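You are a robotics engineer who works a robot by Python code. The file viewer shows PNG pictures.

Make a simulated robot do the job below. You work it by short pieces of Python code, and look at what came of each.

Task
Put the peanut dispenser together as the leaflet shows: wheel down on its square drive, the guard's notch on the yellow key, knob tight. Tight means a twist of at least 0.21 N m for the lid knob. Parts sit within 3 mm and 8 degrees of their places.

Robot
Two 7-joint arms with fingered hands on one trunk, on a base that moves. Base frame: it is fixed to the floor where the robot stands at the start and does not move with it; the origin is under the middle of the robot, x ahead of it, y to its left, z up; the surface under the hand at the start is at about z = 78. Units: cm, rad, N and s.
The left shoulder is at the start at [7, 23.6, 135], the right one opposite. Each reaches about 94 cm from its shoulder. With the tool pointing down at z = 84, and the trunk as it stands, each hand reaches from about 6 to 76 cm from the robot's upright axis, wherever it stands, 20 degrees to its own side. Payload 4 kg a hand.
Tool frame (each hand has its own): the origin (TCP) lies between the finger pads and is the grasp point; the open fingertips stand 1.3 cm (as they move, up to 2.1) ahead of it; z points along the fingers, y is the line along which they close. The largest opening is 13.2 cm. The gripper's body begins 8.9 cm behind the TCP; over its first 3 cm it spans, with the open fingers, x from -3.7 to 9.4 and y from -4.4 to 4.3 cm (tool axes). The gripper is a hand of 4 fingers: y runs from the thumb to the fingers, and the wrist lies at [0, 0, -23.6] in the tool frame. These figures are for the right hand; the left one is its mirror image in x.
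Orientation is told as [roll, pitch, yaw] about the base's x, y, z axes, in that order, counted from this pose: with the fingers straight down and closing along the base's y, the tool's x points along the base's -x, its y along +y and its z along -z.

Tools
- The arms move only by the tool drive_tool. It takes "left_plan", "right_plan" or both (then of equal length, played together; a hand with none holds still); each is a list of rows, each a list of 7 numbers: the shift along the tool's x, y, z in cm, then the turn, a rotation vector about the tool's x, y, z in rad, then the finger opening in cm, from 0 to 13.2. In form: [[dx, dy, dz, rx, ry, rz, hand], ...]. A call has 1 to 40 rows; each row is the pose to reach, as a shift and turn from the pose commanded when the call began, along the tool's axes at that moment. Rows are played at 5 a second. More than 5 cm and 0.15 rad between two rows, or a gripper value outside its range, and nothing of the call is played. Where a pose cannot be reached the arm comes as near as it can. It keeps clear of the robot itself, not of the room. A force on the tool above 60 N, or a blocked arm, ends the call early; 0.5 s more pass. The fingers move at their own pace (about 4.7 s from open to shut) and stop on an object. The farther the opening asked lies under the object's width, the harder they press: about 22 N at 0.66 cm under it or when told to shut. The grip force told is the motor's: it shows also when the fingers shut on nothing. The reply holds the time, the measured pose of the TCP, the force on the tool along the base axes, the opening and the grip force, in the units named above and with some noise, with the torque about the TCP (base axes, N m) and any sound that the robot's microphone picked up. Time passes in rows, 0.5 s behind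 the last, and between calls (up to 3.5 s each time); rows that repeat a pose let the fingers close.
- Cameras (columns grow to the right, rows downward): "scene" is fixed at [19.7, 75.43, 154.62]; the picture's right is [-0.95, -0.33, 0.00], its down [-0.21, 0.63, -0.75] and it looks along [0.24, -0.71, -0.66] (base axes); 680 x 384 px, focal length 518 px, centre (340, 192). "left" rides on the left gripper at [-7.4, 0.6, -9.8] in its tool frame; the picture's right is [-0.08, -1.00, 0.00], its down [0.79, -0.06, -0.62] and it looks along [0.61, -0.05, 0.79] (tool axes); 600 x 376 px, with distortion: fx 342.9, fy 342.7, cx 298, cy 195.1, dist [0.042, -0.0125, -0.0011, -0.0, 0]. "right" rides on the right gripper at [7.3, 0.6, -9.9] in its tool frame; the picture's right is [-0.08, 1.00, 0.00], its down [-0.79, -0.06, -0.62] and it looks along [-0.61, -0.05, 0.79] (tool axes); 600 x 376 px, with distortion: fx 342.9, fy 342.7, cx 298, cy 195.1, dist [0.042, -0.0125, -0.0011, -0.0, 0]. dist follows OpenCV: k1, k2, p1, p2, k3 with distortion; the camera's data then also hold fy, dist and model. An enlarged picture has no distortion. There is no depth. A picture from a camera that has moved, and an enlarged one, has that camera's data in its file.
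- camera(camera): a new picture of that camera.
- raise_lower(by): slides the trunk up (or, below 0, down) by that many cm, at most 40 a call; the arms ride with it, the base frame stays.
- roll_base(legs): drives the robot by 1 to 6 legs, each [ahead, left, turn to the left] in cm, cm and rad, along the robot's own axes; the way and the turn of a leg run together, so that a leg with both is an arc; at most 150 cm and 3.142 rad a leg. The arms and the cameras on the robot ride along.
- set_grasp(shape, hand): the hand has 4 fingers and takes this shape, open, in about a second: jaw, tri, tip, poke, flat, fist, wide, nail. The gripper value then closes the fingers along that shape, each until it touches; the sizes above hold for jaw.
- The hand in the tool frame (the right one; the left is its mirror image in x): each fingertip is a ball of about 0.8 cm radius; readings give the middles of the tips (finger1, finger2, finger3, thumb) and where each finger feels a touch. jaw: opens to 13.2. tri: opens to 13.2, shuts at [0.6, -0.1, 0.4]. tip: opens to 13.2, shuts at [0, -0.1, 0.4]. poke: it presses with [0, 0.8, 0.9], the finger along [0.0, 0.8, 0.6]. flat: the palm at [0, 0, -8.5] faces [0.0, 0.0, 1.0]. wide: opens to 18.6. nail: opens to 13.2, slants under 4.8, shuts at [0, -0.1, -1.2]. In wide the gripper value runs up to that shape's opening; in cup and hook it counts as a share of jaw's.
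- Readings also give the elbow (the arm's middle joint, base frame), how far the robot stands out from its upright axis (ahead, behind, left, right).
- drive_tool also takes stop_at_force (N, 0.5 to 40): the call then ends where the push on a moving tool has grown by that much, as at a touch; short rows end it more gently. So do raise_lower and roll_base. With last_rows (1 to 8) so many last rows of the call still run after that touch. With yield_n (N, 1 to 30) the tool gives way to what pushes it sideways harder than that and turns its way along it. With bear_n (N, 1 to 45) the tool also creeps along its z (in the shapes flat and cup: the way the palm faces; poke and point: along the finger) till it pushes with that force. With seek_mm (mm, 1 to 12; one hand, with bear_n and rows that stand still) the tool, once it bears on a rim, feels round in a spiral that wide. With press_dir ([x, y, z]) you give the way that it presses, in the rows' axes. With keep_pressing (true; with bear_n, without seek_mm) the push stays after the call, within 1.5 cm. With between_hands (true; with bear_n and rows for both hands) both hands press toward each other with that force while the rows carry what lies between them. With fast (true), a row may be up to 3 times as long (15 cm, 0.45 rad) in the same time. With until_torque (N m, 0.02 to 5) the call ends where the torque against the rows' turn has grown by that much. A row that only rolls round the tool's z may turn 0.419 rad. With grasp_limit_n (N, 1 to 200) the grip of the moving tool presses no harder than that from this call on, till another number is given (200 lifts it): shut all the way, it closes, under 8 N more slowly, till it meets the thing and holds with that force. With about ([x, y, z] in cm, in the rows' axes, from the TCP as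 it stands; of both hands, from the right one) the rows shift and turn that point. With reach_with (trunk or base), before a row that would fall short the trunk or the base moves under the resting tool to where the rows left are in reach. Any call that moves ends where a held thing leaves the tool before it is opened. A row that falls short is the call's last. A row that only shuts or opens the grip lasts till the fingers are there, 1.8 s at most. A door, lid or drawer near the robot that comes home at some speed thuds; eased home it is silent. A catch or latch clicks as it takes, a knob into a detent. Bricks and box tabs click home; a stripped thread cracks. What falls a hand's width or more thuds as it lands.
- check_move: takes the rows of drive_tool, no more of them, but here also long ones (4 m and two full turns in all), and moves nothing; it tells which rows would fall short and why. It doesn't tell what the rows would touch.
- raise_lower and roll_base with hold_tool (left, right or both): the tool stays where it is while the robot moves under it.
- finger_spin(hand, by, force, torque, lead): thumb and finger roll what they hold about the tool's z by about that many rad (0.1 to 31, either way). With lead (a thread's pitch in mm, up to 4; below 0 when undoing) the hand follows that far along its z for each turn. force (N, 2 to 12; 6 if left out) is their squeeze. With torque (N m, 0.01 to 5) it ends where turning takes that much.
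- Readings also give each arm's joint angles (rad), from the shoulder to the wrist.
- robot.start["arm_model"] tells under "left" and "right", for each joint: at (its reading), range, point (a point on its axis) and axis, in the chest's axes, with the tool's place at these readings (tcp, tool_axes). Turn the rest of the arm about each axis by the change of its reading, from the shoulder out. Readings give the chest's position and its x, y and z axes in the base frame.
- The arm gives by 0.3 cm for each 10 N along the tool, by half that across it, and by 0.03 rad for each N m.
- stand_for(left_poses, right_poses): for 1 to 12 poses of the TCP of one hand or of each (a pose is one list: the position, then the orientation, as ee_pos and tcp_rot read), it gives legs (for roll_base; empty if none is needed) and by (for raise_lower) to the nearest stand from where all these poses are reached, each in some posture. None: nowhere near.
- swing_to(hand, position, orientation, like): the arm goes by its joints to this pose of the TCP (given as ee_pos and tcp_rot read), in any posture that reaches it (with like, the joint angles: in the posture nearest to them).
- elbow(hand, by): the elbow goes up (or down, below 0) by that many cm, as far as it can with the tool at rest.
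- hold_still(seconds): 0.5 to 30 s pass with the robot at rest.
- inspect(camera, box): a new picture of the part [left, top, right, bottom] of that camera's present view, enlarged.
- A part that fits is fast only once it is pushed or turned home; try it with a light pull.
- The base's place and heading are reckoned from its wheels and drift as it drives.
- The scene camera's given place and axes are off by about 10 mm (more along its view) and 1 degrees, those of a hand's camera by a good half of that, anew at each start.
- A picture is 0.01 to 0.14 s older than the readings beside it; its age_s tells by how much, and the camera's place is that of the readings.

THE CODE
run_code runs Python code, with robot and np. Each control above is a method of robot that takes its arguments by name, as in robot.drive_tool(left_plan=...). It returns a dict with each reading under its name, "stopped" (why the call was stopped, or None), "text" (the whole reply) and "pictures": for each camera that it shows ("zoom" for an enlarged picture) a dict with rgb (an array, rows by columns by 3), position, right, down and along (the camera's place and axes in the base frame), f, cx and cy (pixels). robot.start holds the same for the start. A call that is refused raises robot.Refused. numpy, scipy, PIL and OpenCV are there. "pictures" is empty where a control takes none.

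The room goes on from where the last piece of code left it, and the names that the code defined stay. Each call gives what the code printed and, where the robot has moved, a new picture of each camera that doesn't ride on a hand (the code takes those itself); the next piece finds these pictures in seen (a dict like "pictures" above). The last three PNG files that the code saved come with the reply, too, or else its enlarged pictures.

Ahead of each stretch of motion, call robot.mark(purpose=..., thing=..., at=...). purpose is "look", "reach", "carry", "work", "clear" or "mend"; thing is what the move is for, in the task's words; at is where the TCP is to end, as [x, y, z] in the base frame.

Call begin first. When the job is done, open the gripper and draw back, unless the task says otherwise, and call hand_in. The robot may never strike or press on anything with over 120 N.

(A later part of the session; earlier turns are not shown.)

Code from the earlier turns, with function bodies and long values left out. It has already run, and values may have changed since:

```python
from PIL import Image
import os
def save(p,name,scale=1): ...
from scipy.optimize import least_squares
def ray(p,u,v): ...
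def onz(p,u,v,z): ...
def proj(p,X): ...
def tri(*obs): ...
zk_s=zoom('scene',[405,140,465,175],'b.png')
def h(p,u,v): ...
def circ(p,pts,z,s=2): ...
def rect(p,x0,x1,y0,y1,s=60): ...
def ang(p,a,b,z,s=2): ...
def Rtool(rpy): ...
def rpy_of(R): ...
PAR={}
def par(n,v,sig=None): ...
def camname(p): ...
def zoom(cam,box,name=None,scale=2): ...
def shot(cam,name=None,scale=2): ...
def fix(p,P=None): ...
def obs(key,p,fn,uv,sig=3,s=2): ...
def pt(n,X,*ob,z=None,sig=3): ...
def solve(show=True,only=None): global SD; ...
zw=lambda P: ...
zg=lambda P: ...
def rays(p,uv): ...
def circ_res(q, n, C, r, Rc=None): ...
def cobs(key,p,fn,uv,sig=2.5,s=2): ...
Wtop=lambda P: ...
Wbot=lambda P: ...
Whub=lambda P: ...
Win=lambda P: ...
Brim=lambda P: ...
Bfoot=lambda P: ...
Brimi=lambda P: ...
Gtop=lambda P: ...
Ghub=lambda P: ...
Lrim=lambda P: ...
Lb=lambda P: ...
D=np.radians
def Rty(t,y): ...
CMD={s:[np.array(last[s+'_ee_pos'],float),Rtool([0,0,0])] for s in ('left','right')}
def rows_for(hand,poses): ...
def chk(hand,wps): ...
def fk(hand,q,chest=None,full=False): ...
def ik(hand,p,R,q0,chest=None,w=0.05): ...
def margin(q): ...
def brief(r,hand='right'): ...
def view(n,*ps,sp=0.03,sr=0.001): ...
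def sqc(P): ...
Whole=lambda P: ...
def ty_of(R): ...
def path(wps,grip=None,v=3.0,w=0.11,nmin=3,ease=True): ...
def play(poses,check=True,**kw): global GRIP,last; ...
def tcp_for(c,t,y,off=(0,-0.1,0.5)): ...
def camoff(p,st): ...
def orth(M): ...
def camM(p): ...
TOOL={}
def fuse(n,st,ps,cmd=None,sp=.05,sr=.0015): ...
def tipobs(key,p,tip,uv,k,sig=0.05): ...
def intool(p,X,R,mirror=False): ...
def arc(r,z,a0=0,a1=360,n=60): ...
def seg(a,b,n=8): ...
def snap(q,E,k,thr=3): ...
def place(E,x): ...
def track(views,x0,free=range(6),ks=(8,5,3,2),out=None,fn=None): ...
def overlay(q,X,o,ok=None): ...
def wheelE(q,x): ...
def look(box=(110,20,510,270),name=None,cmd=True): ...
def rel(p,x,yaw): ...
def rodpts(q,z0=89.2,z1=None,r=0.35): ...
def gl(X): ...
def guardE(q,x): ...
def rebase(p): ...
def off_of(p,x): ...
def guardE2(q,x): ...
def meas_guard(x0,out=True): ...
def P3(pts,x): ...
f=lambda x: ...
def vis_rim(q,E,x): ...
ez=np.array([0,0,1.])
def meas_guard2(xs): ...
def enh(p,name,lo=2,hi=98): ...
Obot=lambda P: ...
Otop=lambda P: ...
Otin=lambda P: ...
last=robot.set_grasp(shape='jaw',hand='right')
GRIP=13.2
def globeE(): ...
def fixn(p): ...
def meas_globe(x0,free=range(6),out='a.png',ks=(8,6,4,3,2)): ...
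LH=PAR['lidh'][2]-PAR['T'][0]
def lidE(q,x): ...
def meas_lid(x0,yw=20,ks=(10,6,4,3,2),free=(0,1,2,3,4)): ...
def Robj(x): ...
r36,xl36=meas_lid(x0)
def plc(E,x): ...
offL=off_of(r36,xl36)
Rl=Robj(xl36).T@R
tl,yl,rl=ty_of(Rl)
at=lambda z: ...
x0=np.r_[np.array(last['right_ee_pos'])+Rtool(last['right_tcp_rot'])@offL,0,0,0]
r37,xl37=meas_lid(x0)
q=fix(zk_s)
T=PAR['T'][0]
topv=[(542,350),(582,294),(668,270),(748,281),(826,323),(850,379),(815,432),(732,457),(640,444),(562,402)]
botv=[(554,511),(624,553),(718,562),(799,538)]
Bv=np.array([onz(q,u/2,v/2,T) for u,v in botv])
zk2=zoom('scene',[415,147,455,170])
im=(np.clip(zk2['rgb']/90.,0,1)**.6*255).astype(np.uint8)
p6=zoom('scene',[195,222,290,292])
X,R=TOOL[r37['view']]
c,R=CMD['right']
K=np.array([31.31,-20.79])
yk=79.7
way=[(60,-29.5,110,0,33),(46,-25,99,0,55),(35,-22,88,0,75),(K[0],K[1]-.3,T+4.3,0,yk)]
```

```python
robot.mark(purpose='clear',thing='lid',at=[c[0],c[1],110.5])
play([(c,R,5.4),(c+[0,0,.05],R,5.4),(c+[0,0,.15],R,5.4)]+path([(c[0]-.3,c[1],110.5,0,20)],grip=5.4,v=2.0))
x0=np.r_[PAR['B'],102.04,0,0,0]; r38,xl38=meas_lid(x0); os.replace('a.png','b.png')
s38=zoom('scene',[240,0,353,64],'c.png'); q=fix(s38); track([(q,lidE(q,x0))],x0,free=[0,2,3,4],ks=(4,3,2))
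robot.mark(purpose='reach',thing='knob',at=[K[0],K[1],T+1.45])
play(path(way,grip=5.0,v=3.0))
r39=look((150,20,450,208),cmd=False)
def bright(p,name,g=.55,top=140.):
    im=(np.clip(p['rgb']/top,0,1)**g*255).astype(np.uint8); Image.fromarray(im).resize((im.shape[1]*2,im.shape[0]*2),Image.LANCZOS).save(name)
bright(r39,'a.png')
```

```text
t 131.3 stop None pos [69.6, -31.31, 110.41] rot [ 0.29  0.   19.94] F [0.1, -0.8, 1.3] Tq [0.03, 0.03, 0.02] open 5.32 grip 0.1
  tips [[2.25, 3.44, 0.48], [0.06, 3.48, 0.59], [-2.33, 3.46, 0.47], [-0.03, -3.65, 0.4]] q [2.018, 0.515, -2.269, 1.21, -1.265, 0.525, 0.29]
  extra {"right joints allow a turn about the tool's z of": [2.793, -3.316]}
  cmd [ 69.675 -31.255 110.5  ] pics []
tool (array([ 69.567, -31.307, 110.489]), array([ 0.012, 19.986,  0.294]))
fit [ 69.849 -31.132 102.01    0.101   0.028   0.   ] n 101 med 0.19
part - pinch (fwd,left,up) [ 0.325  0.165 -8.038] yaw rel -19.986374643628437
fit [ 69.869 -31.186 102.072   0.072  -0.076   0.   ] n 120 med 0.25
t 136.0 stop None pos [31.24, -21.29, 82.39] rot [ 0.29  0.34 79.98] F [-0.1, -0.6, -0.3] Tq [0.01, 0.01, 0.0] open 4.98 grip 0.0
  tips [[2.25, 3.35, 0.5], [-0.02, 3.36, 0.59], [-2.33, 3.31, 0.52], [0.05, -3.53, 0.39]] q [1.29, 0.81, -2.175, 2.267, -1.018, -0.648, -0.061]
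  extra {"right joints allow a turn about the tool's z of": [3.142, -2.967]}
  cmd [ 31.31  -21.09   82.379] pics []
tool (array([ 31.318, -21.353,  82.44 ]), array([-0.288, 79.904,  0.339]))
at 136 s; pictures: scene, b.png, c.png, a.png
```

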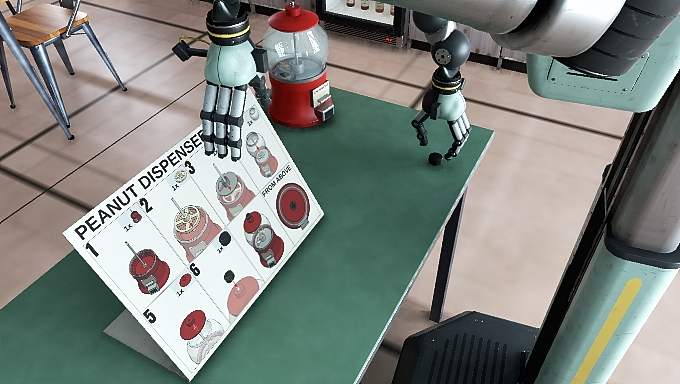

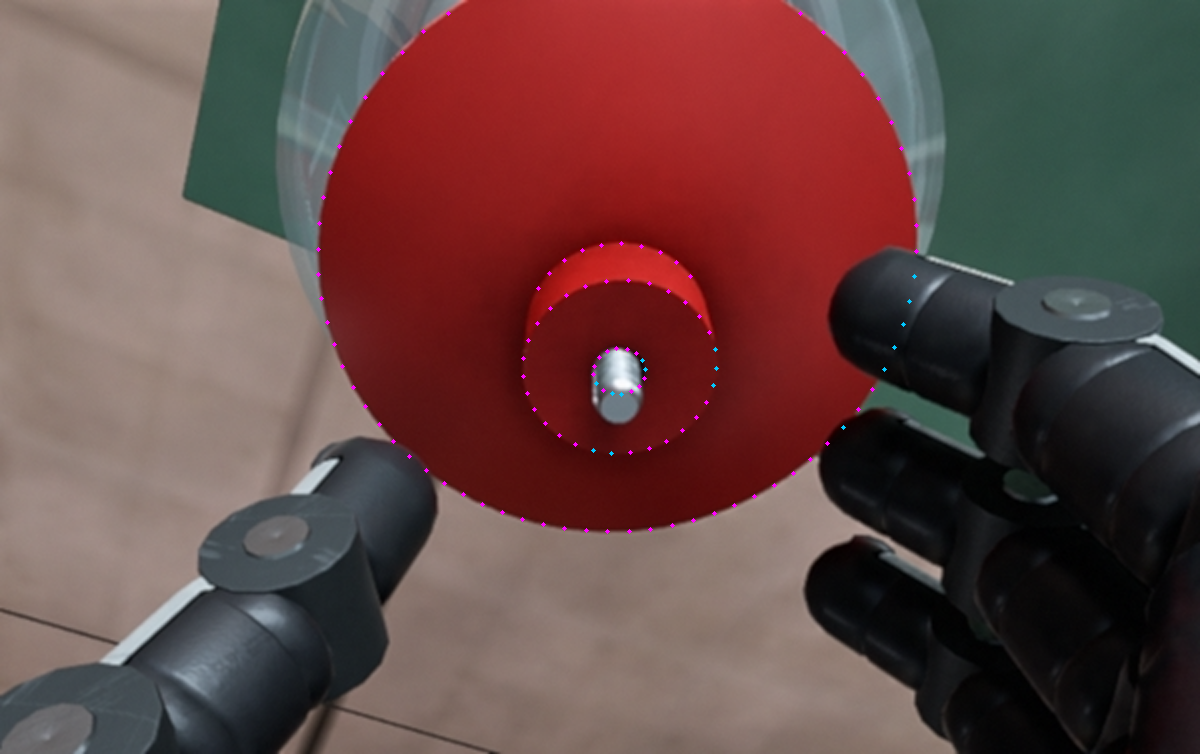

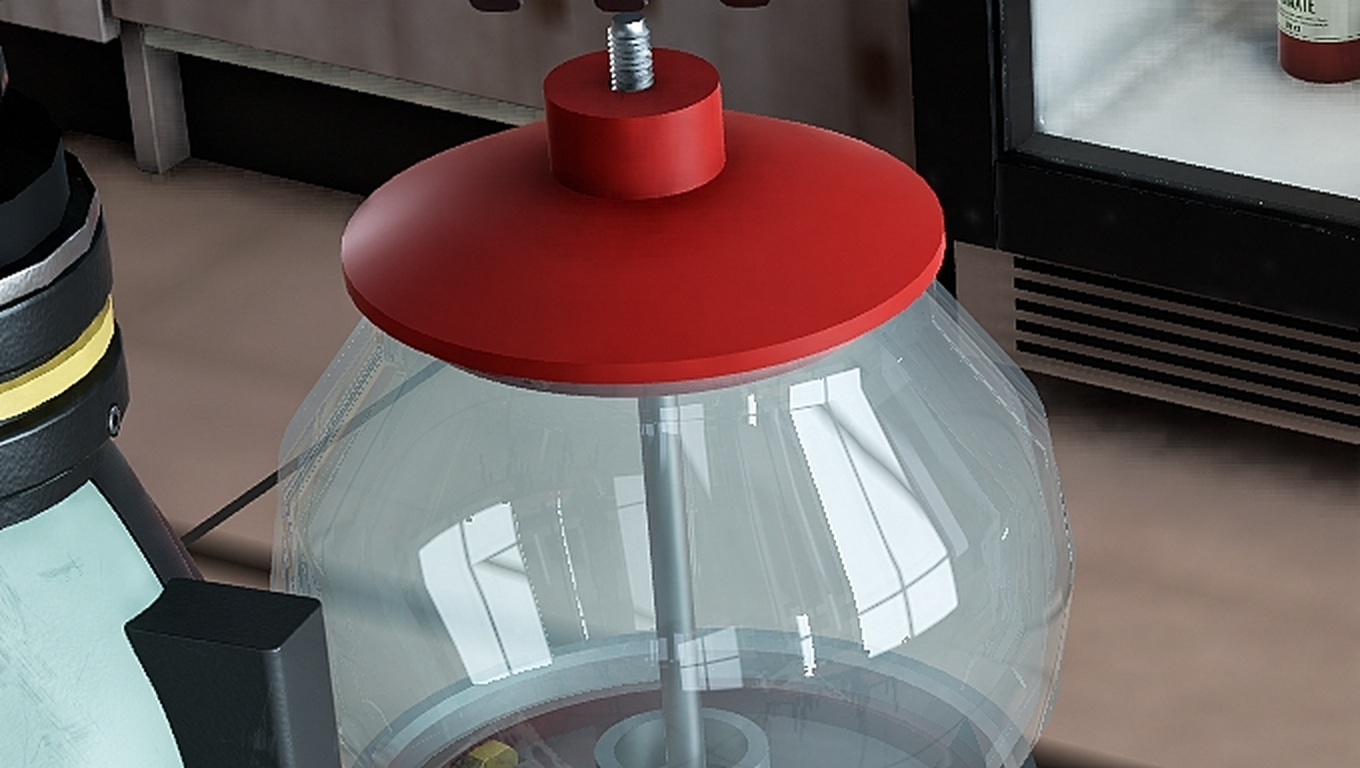

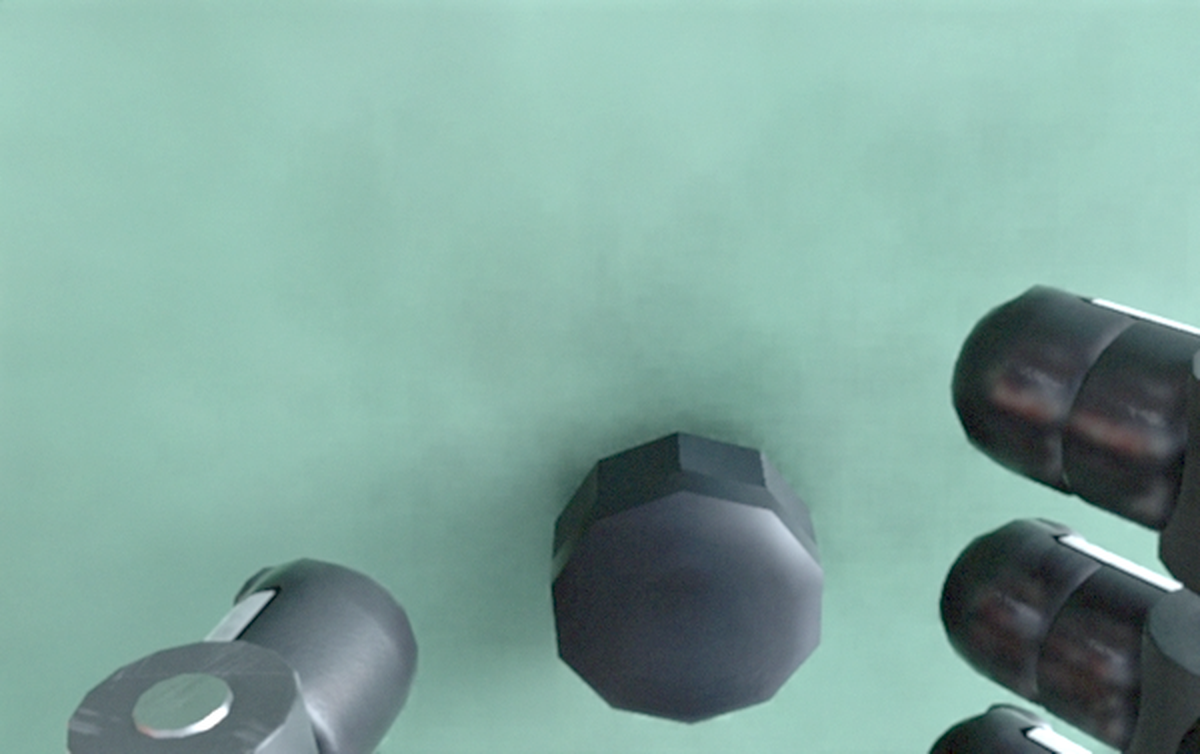

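```python
def kv(x,z,idx,R=1.6):
    a=D(36*np.array(idx)); return P3(np.c_[R*np.cos(a),R*np.sin(a),np.full(len(a),z)],x)
qh=fix(r39); qs=fix(zk_s)
th=[(690,724),(770,699),(819,642),(823,571),(771,510),(683,491),(599,520),(553,584),(558,656),(609,707)]
bh=[(761,450),(679,432),(598,460)]
def f(y):
    x=np.r_[y[:2],T,0,0,y[2]]; x2=np.r_[y[5:7],T,0,0,y[2]]
    return np.r_[(proj(qh,kv(x,y[3],range(10),y[4]))*2-th).ravel(),(proj(qh,kv(x,0,[4,5,6],y[4]))*2-bh).ravel(),(proj(qs,kv(x2,y[3],[8,7,6,5,4,3,2,1,0,9],y[4]))*2-topv).ravel(),(proj(qs,kv(x2,0,[9,0,1,2],y[4]))*2-botv).ravel()]
r=least_squares(f,[31.2,-20.8,80,1.4,1.6,31.3,-20.8]); print(r.x,np.abs(r.fun).max(),r.fun.round(0))
KH,KR=r.x[3:5]; xk=np.r_[r.x[:2],T,0,0,r.x[2]]
r=least_squares(lambda y:np.r_[(proj(qh,kv(np.r_[y,0,0,xk[5]],KH,range(10),KR))*2-th).ravel(),(proj(qs,kv(np.r_[y,0,0,xk[5]],KH,[8,7,6,5,4,3,2,1,0,9],KR))*2-topv).ravel()],xk[:3]); print('joint',r.x)
print('rod tip in r38',onz(fix(r38),618/2,410/2,PAR['rod'][2]-0.04)-xl38[:3])
```

```text
[ 31.389 -19.864  79.158   1.445   1.622  31.322 -20.788] 8.178059983308685 [ 2. -3. -1. -2. -1. -1. -2. -1. -2.  1. -0.  1. -0.  2.  0.  1.  3. -1.
  5. -1. -3.  1. -1.  0.  2.  1.  1. -6. -2. -0. -6. -1.  8. -0.  3. -0.
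  2.  2.  0.  0.  1.  0. -4.  2.  2.  0. -3. -2. -2. -0.  0.  3.  1.  2.]
joint [ 31.292 -20.177  78.55 ]
rod tip in r38 [ 0.066 -0.054  5.327]
at 136 s; pictures: none, as the robot has not moved
```

```python
def f(y):
    x=np.r_[y[:2],T,0,0,y[2]]
    return np.r_[(proj(qh,kv(x,y[3],range(10),y[4]))*2-th).ravel(),(proj(qh,kv(x,y[5],[4,5,6],y[4]))*2-bh).ravel(),(proj(qs,kv(x,y[3],[8,7,6,5,4,3,2,1,0,9],y[4]))*2-topv).ravel(),(proj(qs,kv(x,y[5],[9,0,1,2],y[4]))*2-botv).ravel()]
r=least_squares(f,[31.2,-20.2,80,1.9,1.6,.45]); print(r.x,np.abs(r.fun).max())
KH,KR,KB=r.x[3:6]; xk=np.r_[r.x[:2],T,0,0,r.x[2]]
def knobE(q,x):
    a=np.degrees(np.arctan2(*(q['position'][:2]-x[:2])[::-1]))-x[5]; E=[]
    v=lambda i,z:[KR*np.cos(D(36*i)),KR*np.sin(D(36*i)),z]
    for i in range(10):
        E.append(seg(v(i,KH),v(i+1,KH),8)[1:-1])
        if np.cos(D(36*i+18-a))>0.3: E.append(seg(v(i,KB),v(i+1,KB),8)[1:-1])
    return np.vstack(E)
xk=track([(qh,knobE(qh,xk))],xk,free=[0,1,5],ks=(5,3,2))
X,R=TOOL[r39['view']]; CMD['right']=[X.copy(),orth(2*R+CMD['right'][1])]; yk=xk[5]
gk=tcp_for((xk[0],xk[1],T+1.2),0,yk,off=(0,0.0,0.45)); print(gk)
assert abs(xk[1]+20.2)<0.25 and 0.3<KB<0.65
robot.mark(purpose='reach',thing='knob',at=list(gk[:3]))
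ps=path([(gk[0],gk[1]-.1,gk[2]+1.2,0,yk),gk],grip=4.6,v=0.9); ps+=[(ps[-1][0],ps[-1][1],1.8)]*8
play(ps,grasp_limit_n=7)
def meas_knob(x0,yw,ks=(10,6,4,3,2),free=(0,1,2,3,4,5)):
    p=look((190,85,450,248),cmd=False); q=fix(p); q['rgb']=(np.clip(p['rgb']/160.,0,1)**.6*255).astype(np.uint8)
    x=track([(q,knobE(q,x0))],x0,free=free,ks=ks,out=['a.png']); rel(p,x,yw); return p,x
r40,xk40=meas_knob(xk,yk)
s40=zoom('scene',[380,115,493,179],'b.png')
```

```text
[ 31.286 -20.174  79.633   1.917   1.588   0.49 ] 11.166304973643946
fit [ 31.343 -20.159  78.079   0.      0.     78.763] n 70 med 0.27
(np.float64(31.343211444270867), np.float64(-20.15856623943767), np.float64(79.72947866555836), 0, np.float64(78.76257461299545))
t 140.2 stop None pos [31.17, -19.92, 79.79] rot [-0.17  0.23 78.9 ] F [0.4, 0.2, 0.6] Tq [-0.02, 0.01, 0.02] open 2.56 grip 5.2
  tips [[2.23, 1.79, 0.61], [0.04, 2.33, 0.5], [-2.24, 1.82, 0.53], [-0.06, -2.26, 0.28]] q [1.218, 0.754, -2.171, 2.192, -0.965, -0.681, -0.075]
  extra {'left_mean force': [0.04, 0.03, 0.12], 'right_mean force': [0.12, 0.05, 0.09], 'right_touch': [None, [0.22, 1.83, 0.48], None, [0.22, -1.38, 0.35]], "right joints allow a turn about the tool's z of": [3.142, -2.967]}
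  cmd [ 31.343 -20.159  79.729] pics []
tool (array([ 31.263, -20.008,  79.932]), array([-0.129, 78.914, -0.047]))
fit [ 30.947 -20.053  78.244   5.509   8.434  85.872] n 49 med 0.25
part - pinch (fwd,left,up) [-0.105  0.401 -1.248] yaw rel 6.957728140454748
at 140 s; pictures: scene, a.png, b.png
```

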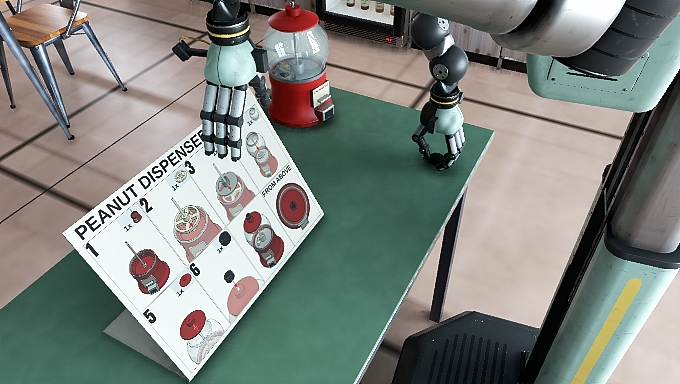

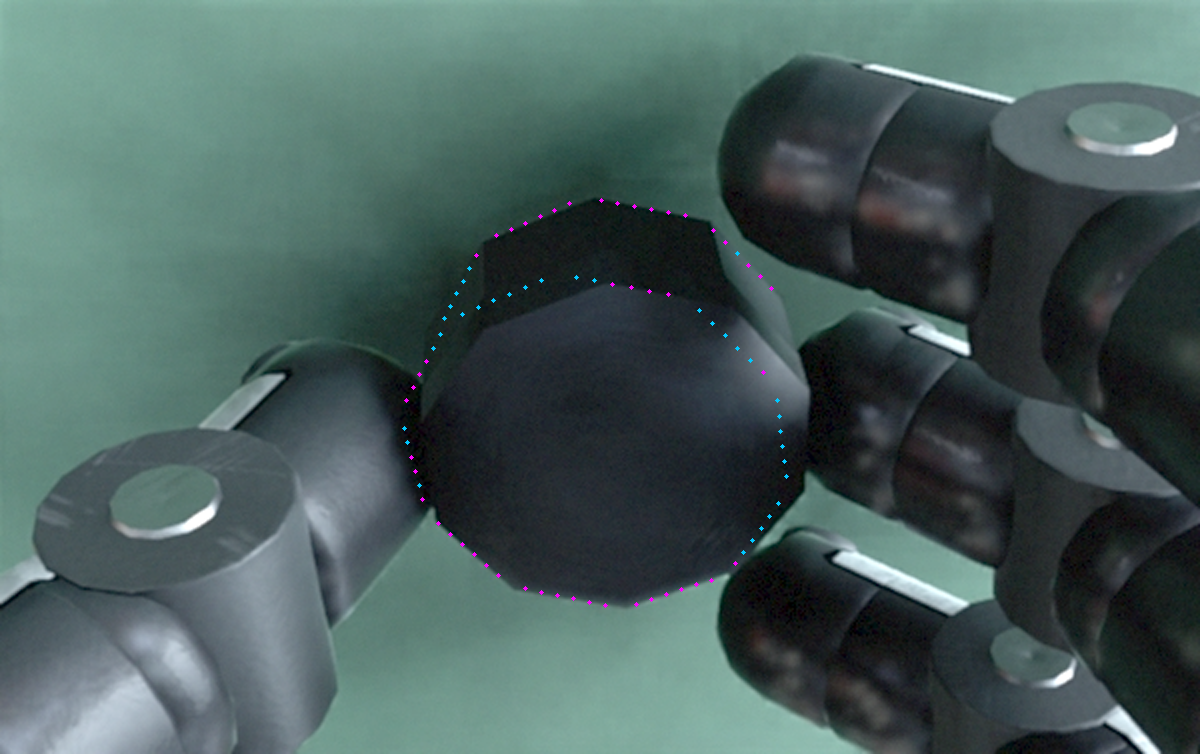

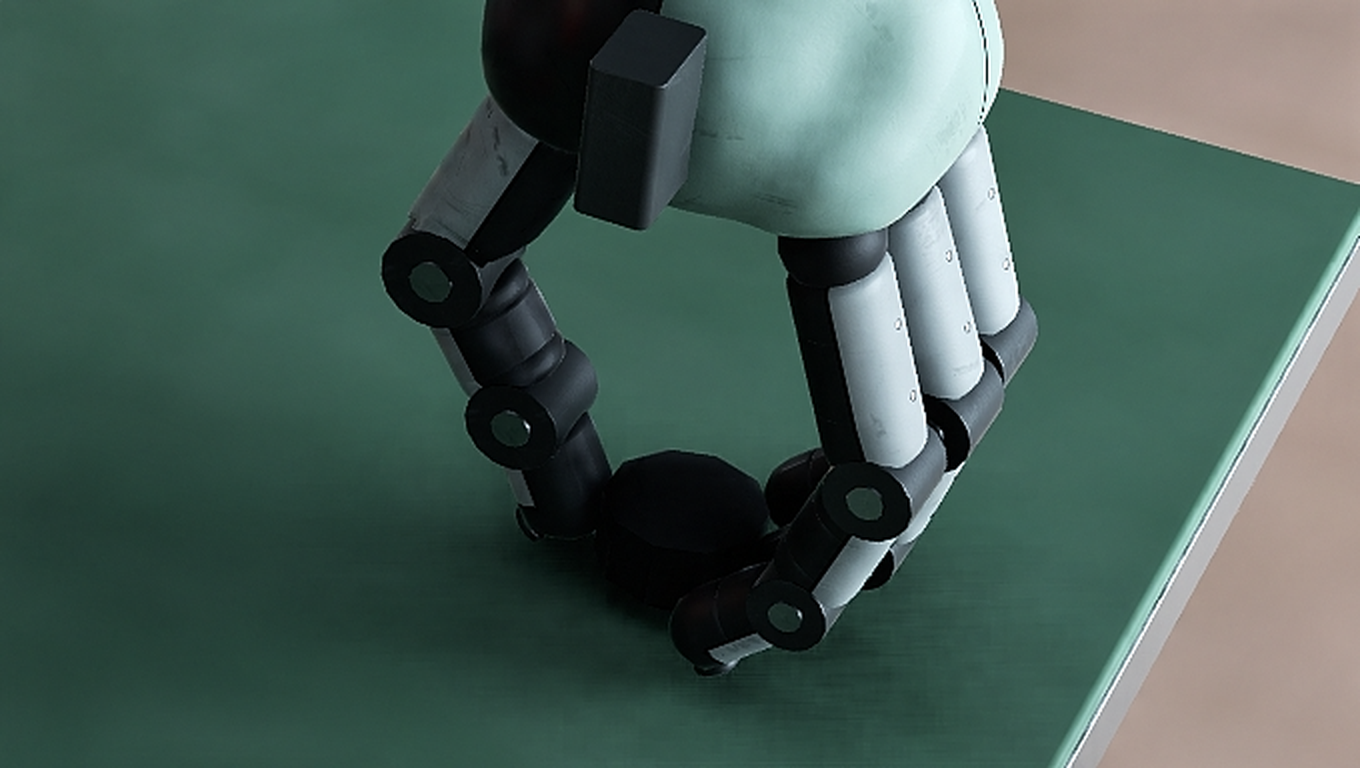

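```python
def fit_knob(p,top,bot,x0,free=range(6),q=None):
    q=q or fix(p); free=list(free); x=np.array(x0,float)
    def f(y):
        z=x.copy(); z[free]=y
        return np.r_[(proj(q,kv(z,KH,list(top),KR))*2-list(top.values())).ravel(),(proj(q,kv(z,KB,list(bot),KR))*2-list(bot.values())).ravel()]
    r=least_squares(f,x[free]); x[free]=r.x; print('knob',x,'max res',np.abs(r.fun).max().round(1)); return x
KR=1.6
x39=fit_knob(r39,dict(enumerate(th)),dict(zip((4,5,6),bh)),xk)
t40=dict(enumerate([(626,607),(735,572),(804,490),(809,390),(735,310),(608,283),(486,326),(421,420),(436,520),(513,587)])); b40={4:(711,221),5:(596,197),6:(483,241)}
xk40=fit_knob(r40,t40,b40,xk); rel(r40,xk40,yk)
xk40b=fit_knob(r40,t40,b40,xk,free=(0,1,2,5)); rel(r40,xk40b,yk)
```

```text
knob [ 31.366 -20.078  77.958   0.392  -0.31   78.54 ] max res 2.8
knob [ 31.111 -20.126  78.204   0.153  -1.915  78.826] max res 2.5
part - pinch (fwd,left,up) [-0.145  0.227 -1.288] yaw rel -0.08744711106506031
knob [ 31.054 -20.136  78.21    0.      0.     79.58 ] max res 4.2
part - pinch (fwd,left,up) [-0.165  0.28  -1.282] yaw rel 0.6663628366185463
at 140 s; pictures: none, as the robot has not moved
```

```python
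offK=off_of(r40,xk40); X,R=TOOL[r40['view']]; CMD['right']=[X.copy(),orth(R+CMD['right'][1])]; RkT=R.T@Robj(xk40)
hv=tcp_for((PAR['rod'][0],PAR['rod'][1],108.3),0,180,off=offK); print(offK,hv)
robot.mark(purpose='carry',thing='knob',at=[hv[0],hv[1],108.6])
play(path([(X[0]+.3,X[1]-.1,X[2]+3,0,yk+1),(35.5,-22,89,0,91),(48,-26,102,0,125),(59.5,-29.5,110,0,160),(66,-30.8,110.8,0,175),hv],v=2.6))
r41=look((190,85,450,248),cmd=False); bright(r41,'b.png',.6,160)
r41l,xl41=meas_lid(np.r_[69.86,-31.15,102.04,0,0,0],180,free=(0,1,2))
s41=zoom('scene',[260,0,330,40],'c.png')
```

```text
[0.141 0.128 1.729] (np.float64(69.69332206572534), np.float64(-31.061579086888166), np.float64(110.02861970002967), 0, 180)
t 145.5 stop None pos [69.65, -31.41, 109.92] rot [  0.     0.23 179.97] F [-0.3, 0.1, -1.1] Tq [-0.01, 0.0, 0.02] open 2.15 grip 6.6
  tips [[2.32, 1.47, 0.47], [0.01, 2.4, 0.59], [-2.28, 1.46, 0.4], [0.06, -2.11, 0.42]] q [2.002, 0.525, -2.246, 1.216, -1.269, 0.496, -2.499]
  extra {'right_touch': [None, [0.02, 1.81, 0.45], None, [0.18, -1.44, 0.39]], "right joints allow a turn about the tool's z of": [5.585, -0.524]}
  cmd [ 69.693 -31.062 110.029] pics []
tool (array([ 69.702, -31.264, 109.967]), array([ -0.199, 179.956,   0.02 ]))
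tool (array([ 69.702, -31.264, 109.967]), array([ -0.199, 179.956,   0.02 ]))
fit [ 69.957 -31.137 102.021   0.      0.      0.   ] n 57 med 0.26
part - pinch (fwd,left,up) [-0.254 -0.027 -7.506] yaw rel -179.95596396548396
at 146 s; pictures: scene, b.png, a.png, c.png
```

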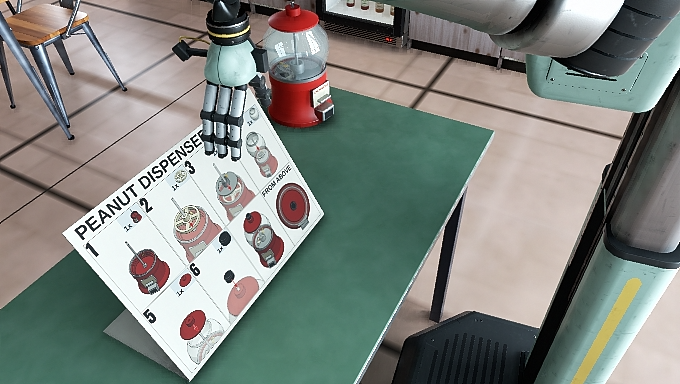

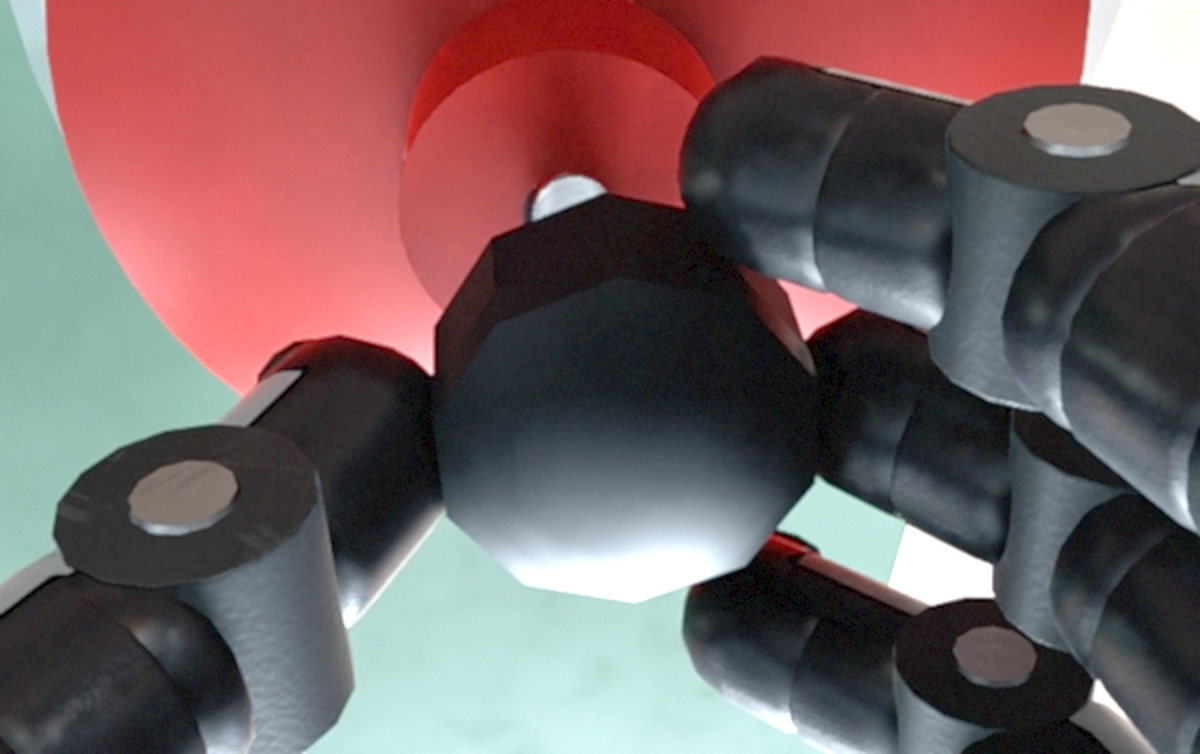

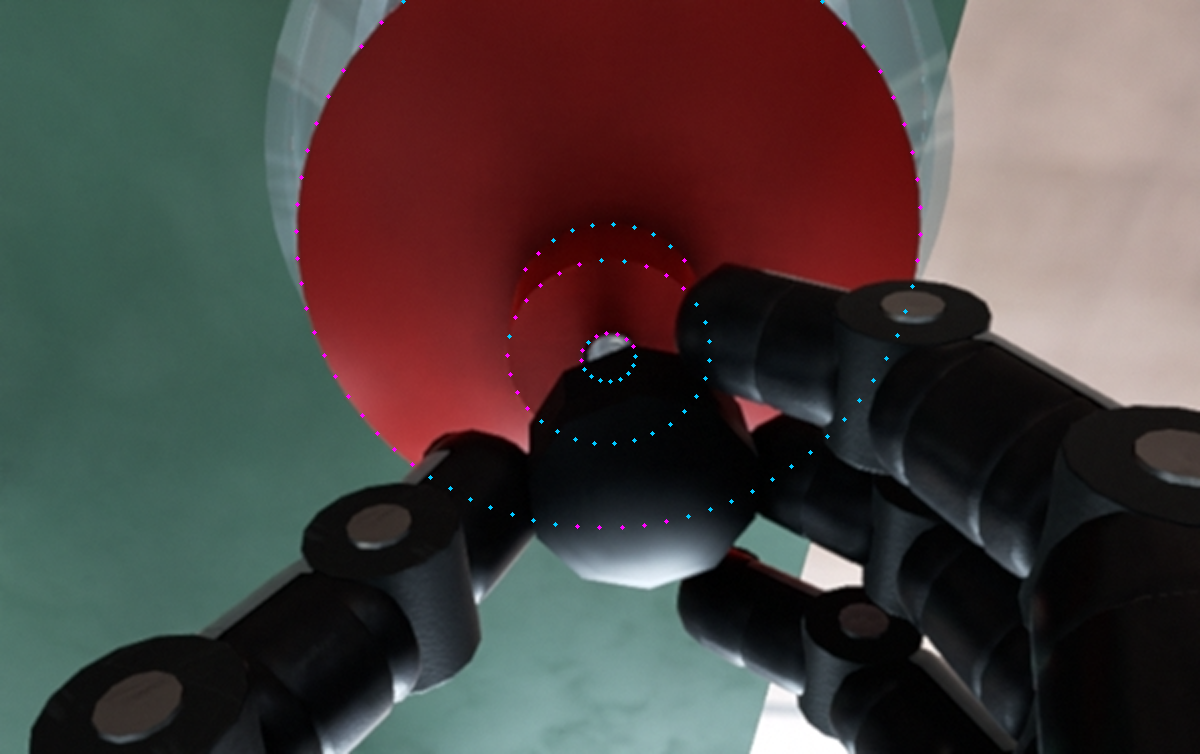

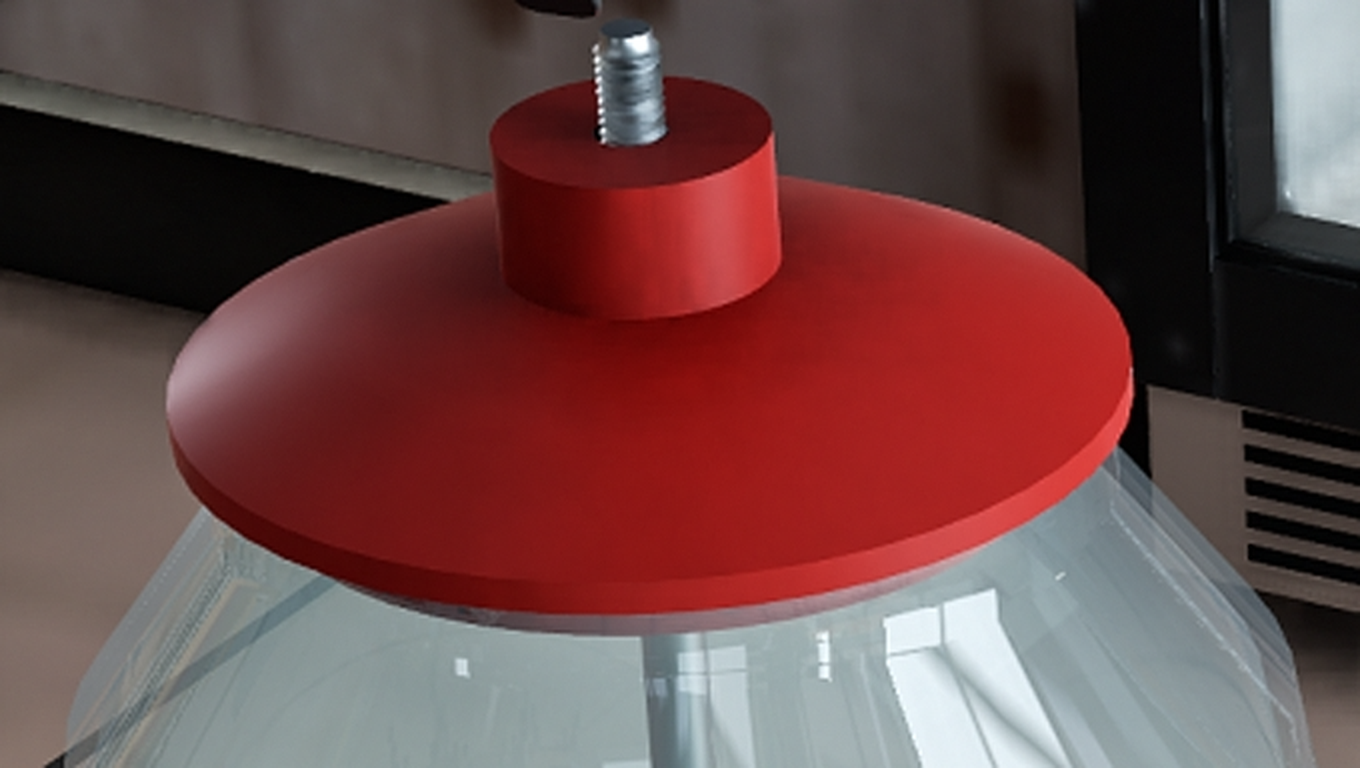

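```python
t41={0:(637,603),1:(746,568),2:(815,484),3:(820,385),4:(745,305),5:(618,278),6:(497,322),8:(446,513),9:(524,585)}; b41={5:(607,194),6:(493,238),7:(435,323)}
X,R=TOOL[r41['view']]; xk41=fit_knob(r41,t41,b41,np.r_[X+R@offK,0,0,180]); rel(r41,xk41,180)
q=fix(r41); q['rgb']=(np.clip(r41['rgb']/160.,0,1)**.6*255).astype(np.uint8)
track([(q,knobE(q,xk41))],xk41,ks=(2,2))
xl41b=track([(q,lidE(q,xl41))],xl41,free=[0,1,2],ks=(3,2,2))
xrod=track([(q,arc(.39,0,-40,90,14))],np.r_[xl41b[:2],xl41b[2]+LH,0,0,0],free=[0,1],ks=(3,2,2))
print('rod-lid r37',onz(fix(r37),637/2,572/2,xl37[2]+5.35)-xl37[:3],'r38',onz(fix(r38),618/2,410/2,xl38[2]+5.35)-xl38[:3])
```

```text
knob [ 69.868 -31.486 108.214   1.64    0.455 180.136] max res 2.8
part - pinch (fwd,left,up) [-0.165  0.321 -1.313] yaw rel 0.18017653697410196
fit [ 69.865 -31.46  108.228   2.409   0.8   180.333] n 76 med 0.21
fit [ 69.983 -31.134 102.022   0.      0.      0.   ] n 45 med 0.26
fit [ 70.004 -31.183 106.132   0.      0.      0.   ] n 14 med 0.24
rod-lid r37 [ 0.001 -0.081  5.35 ] r38 [ 0.054 -0.059  5.35 ]
at 146 s; pictures: none, as the robot has not moved
```

```python
xk41=np.r_[69.866,-31.47,108.22,2.0,0.6,180.2]
X,R=TOOL[r41['view']]; offK=off_of(r41,xk41); CMD['right']=[X.copy(),R.copy()]
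Rk=Robj(xk41*[1,1,1,1,1,0]).T@R; tk,yk,rk=ty_of(Rk); print(tk,yk,rk,offK)
atk=lambda z,xy=(70.0,-31.195):tuple(np.r_[xy,z]-Rk@offK)+(tk,yk,rk)
play(path([atk(107.55)],v=0.25,w=0.012,ease=False),stop_at_force=3)
def meas_both(yaw=None,tilt=(0,0),free=range(6)):
    p=look((190,85,450,248),cmd=False); X,R=TOOL[p['view']]; yw=ty_of(R)[1]
    q=fix(p); q['rgb']=(np.clip(p['rgb']/160.,0,1)**.6*255).astype(np.uint8)
    x0=np.r_[X+R@offK,tilt,yw+.2 if yaw is None else yaw]; xk=track([(q,knobE(q,x0))],x0,free=free,ks=(3,2,2),out=['a.png'])
    p2=look((90,0,530,275),cmd=False); q2=fix(p2); q2['rgb']=(np.clip(p2['rgb']/160.,0,1)**.6*255).astype(np.uint8); x0=np.r_[69.93,-31.14,102.03,0,0,0]
    xl=track([(q2,lidE(q2,x0))],x0,free=[0,1,2],ks=(8,5,3,2),out=['b.png'])
    print('knob - rod xy',xk[:2]-xl[:2]-[.025,-.06],'gap to boss',xk[2]-xl[2]-LH); zoom('scene',[260,0,330,40],'c.png'); return p,xk,xl
r42,xk42,xl42=meas_both()
```

```text
-0.7996132348640888 179.98385802341352 2.019854420489745 [0.158 0.205 1.748]
t 146.8 stop None pos [69.55, -30.95, 109.09] rot [  1.55   0.69 179.97] F [0.4, -0.5, 0.4] Tq [-0.01, 0.01, 0.0] open 2.15 grip 6.7
  tips [[2.32, 1.47, 0.47], [0.01, 2.4, 0.59], [-2.28, 1.46, 0.4], [0.06, -2.11, 0.42]] q [1.993, 0.517, -2.244, 1.241, -1.264, 0.457, -2.466]
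  extra {'right_touch': [None, [0.12, 1.8, 0.51], None, [0.22, -1.38, 0.43]], "right joints allow a turn about the tool's z of": [5.585, -0.698]}
  cmd [ 69.818 -30.928 109.287] pics []
tool (array([ 69.551, -30.817, 109.157]), array([ -0.652, 179.969,   1.576]))
fit [ 69.74  -31.066 107.438   0.733   0.279 180.303] n 79 med 0.24
tool (array([ 69.551, -30.817, 109.157]), array([ -0.652, 179.969,   1.576]))
fit [ 69.837 -31.092 101.927   0.      0.      0.   ] n 73 med 0.33
knob - rod xy [-0.122  0.087] gap to boss 1.4013987041189893
at 147 s; pictures: scene, a.png, b.png, c.png
```

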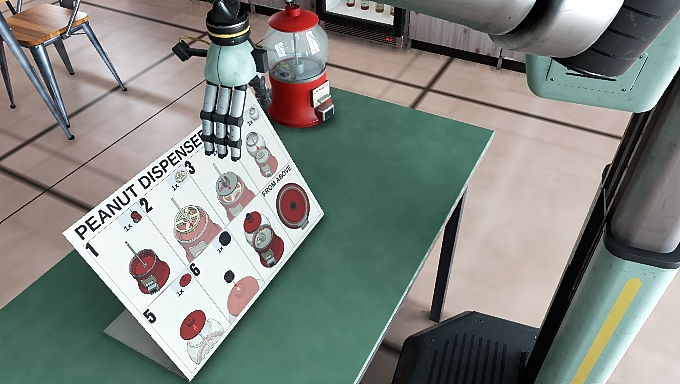

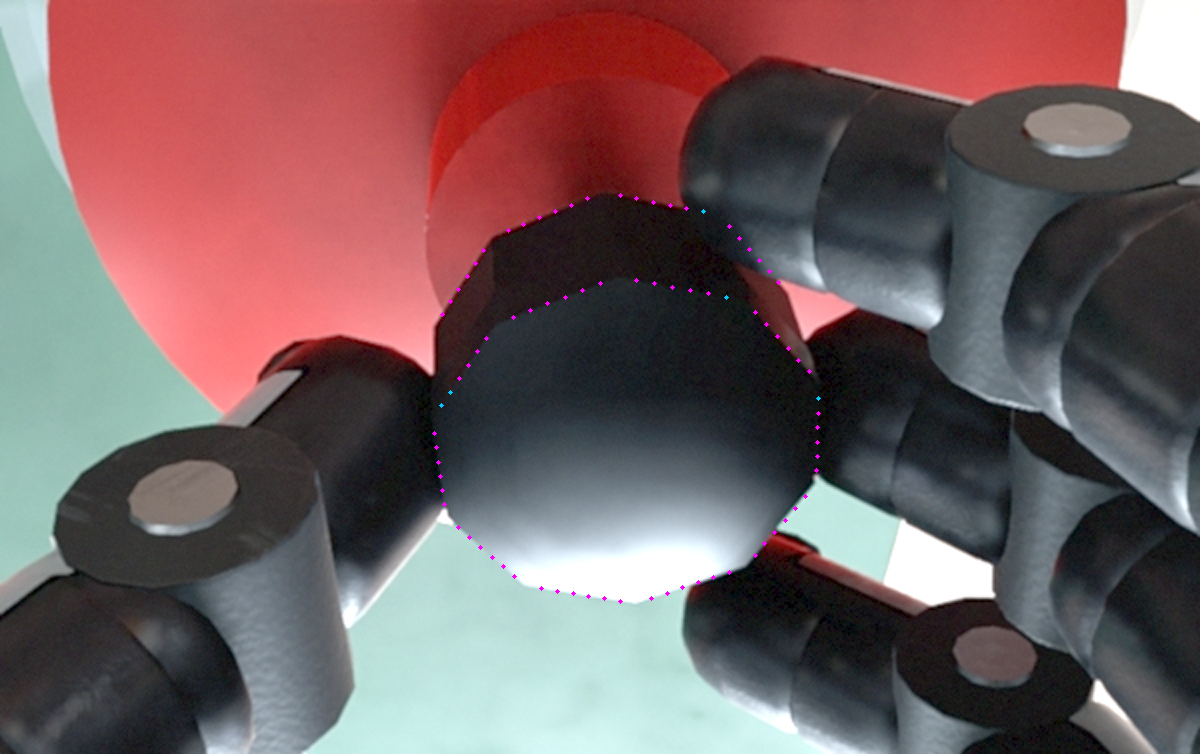

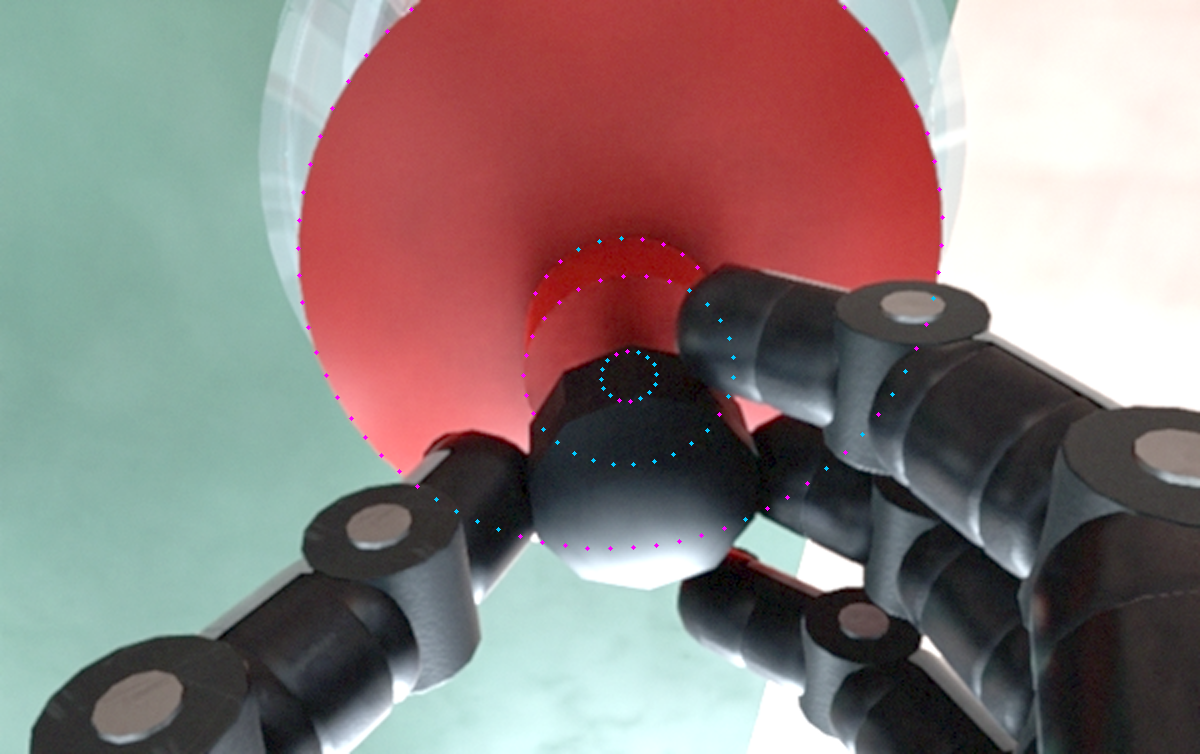

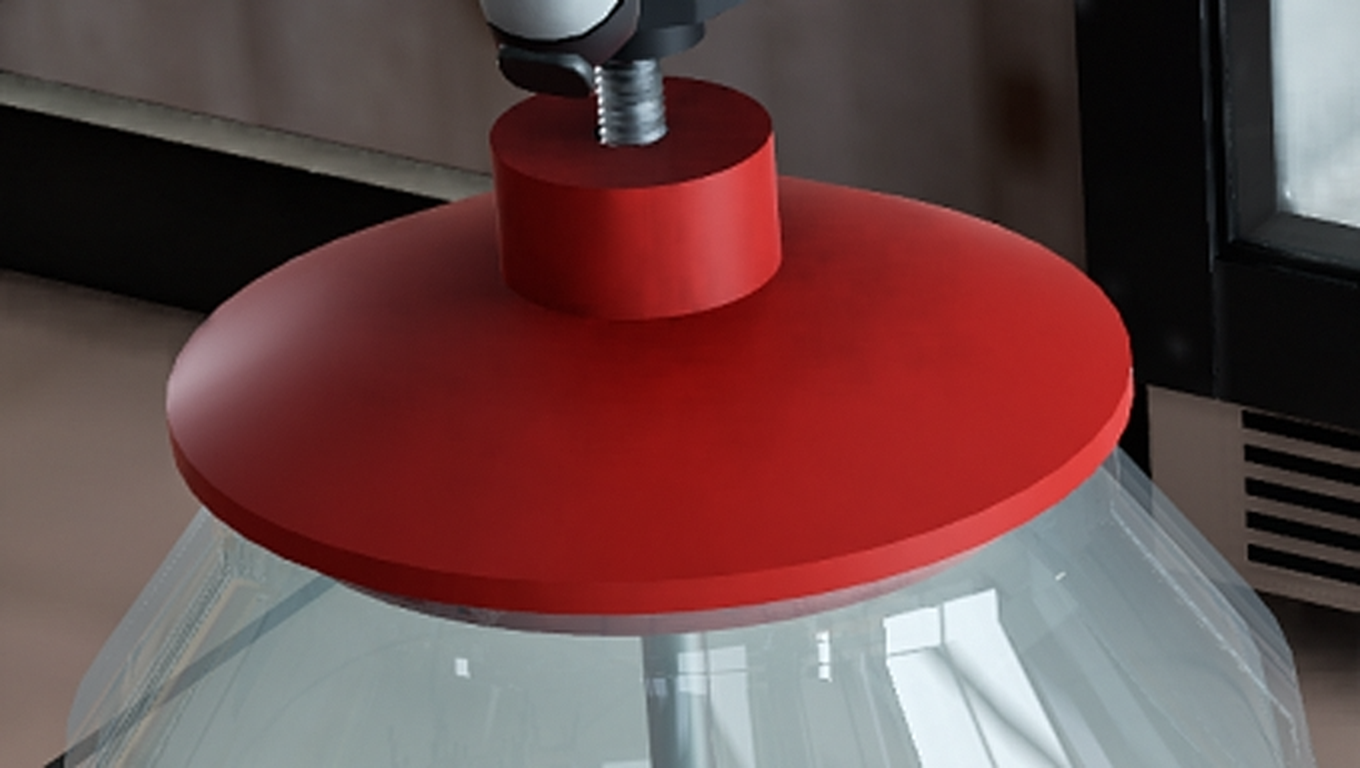

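```python
c,R=CMD['right']; d=np.array([.13,-.06,0])
ps=[(c+d*.7,R,GRIP),(c+d-ez*.05,R,GRIP)]+[(c+d-ez*z,R,GRIP) for z in np.arange(.17,1.4,.12)]
play(ps,stop_at_force=2.5)
r43,xk43,xl43=meas_both()
```

```text
t 149.2 stop stopped in row 9 (right hand): the force on the tool changed by as much as was asked; the commanded pose now lies on the row's line, as far along as the tool got pos [69.66, -30.94, 108.57] rot [  1.55   0.57 179.97] F [-2.8, -1.0, -1.3] Tq [0.01, 0.01, 0.0] open 2.15 grip 6.9
  tips [[2.32, 1.47, 0.47], [0.03, 2.32, 0.62], [-2.28, 1.46, 0.4], [0.06, -2.11, 0.42]] q [1.979, 0.511, -2.246, 1.227, -1.253, 0.456, -2.47]
  extra {'right_touch': [None, [0.16, 1.76, 0.52], None, [0.12, -1.43, 0.42]], "right joints allow a turn about the tool's z of": [5.585, -0.698], 'stopped in row 9 (right hand)': "the force on the tool changed by as much as was asked; the commanded pose now lies on the row's line, as far along as the tool got"}
  cmd [ 69.66 -30.94 108.57] pics []
tool (array([ 69.719, -30.888, 108.552]), array([ -0.564, 179.931,   1.616]))
fit [ 69.87  -31.133 106.823  -0.098   0.685 180.242] n 75 med 0.23
tool (array([ 69.719, -30.888, 108.552]), array([ -0.564, 179.931,   1.616]))
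fit [ 69.858 -31.067 102.089   0.      0.      0.   ] n 72 med 0.44
knob - rod xy [-0.013 -0.006] gap to boss 0.6244698801860835
at 149 s; pictures: scene, a.png, b.png, c.png
```

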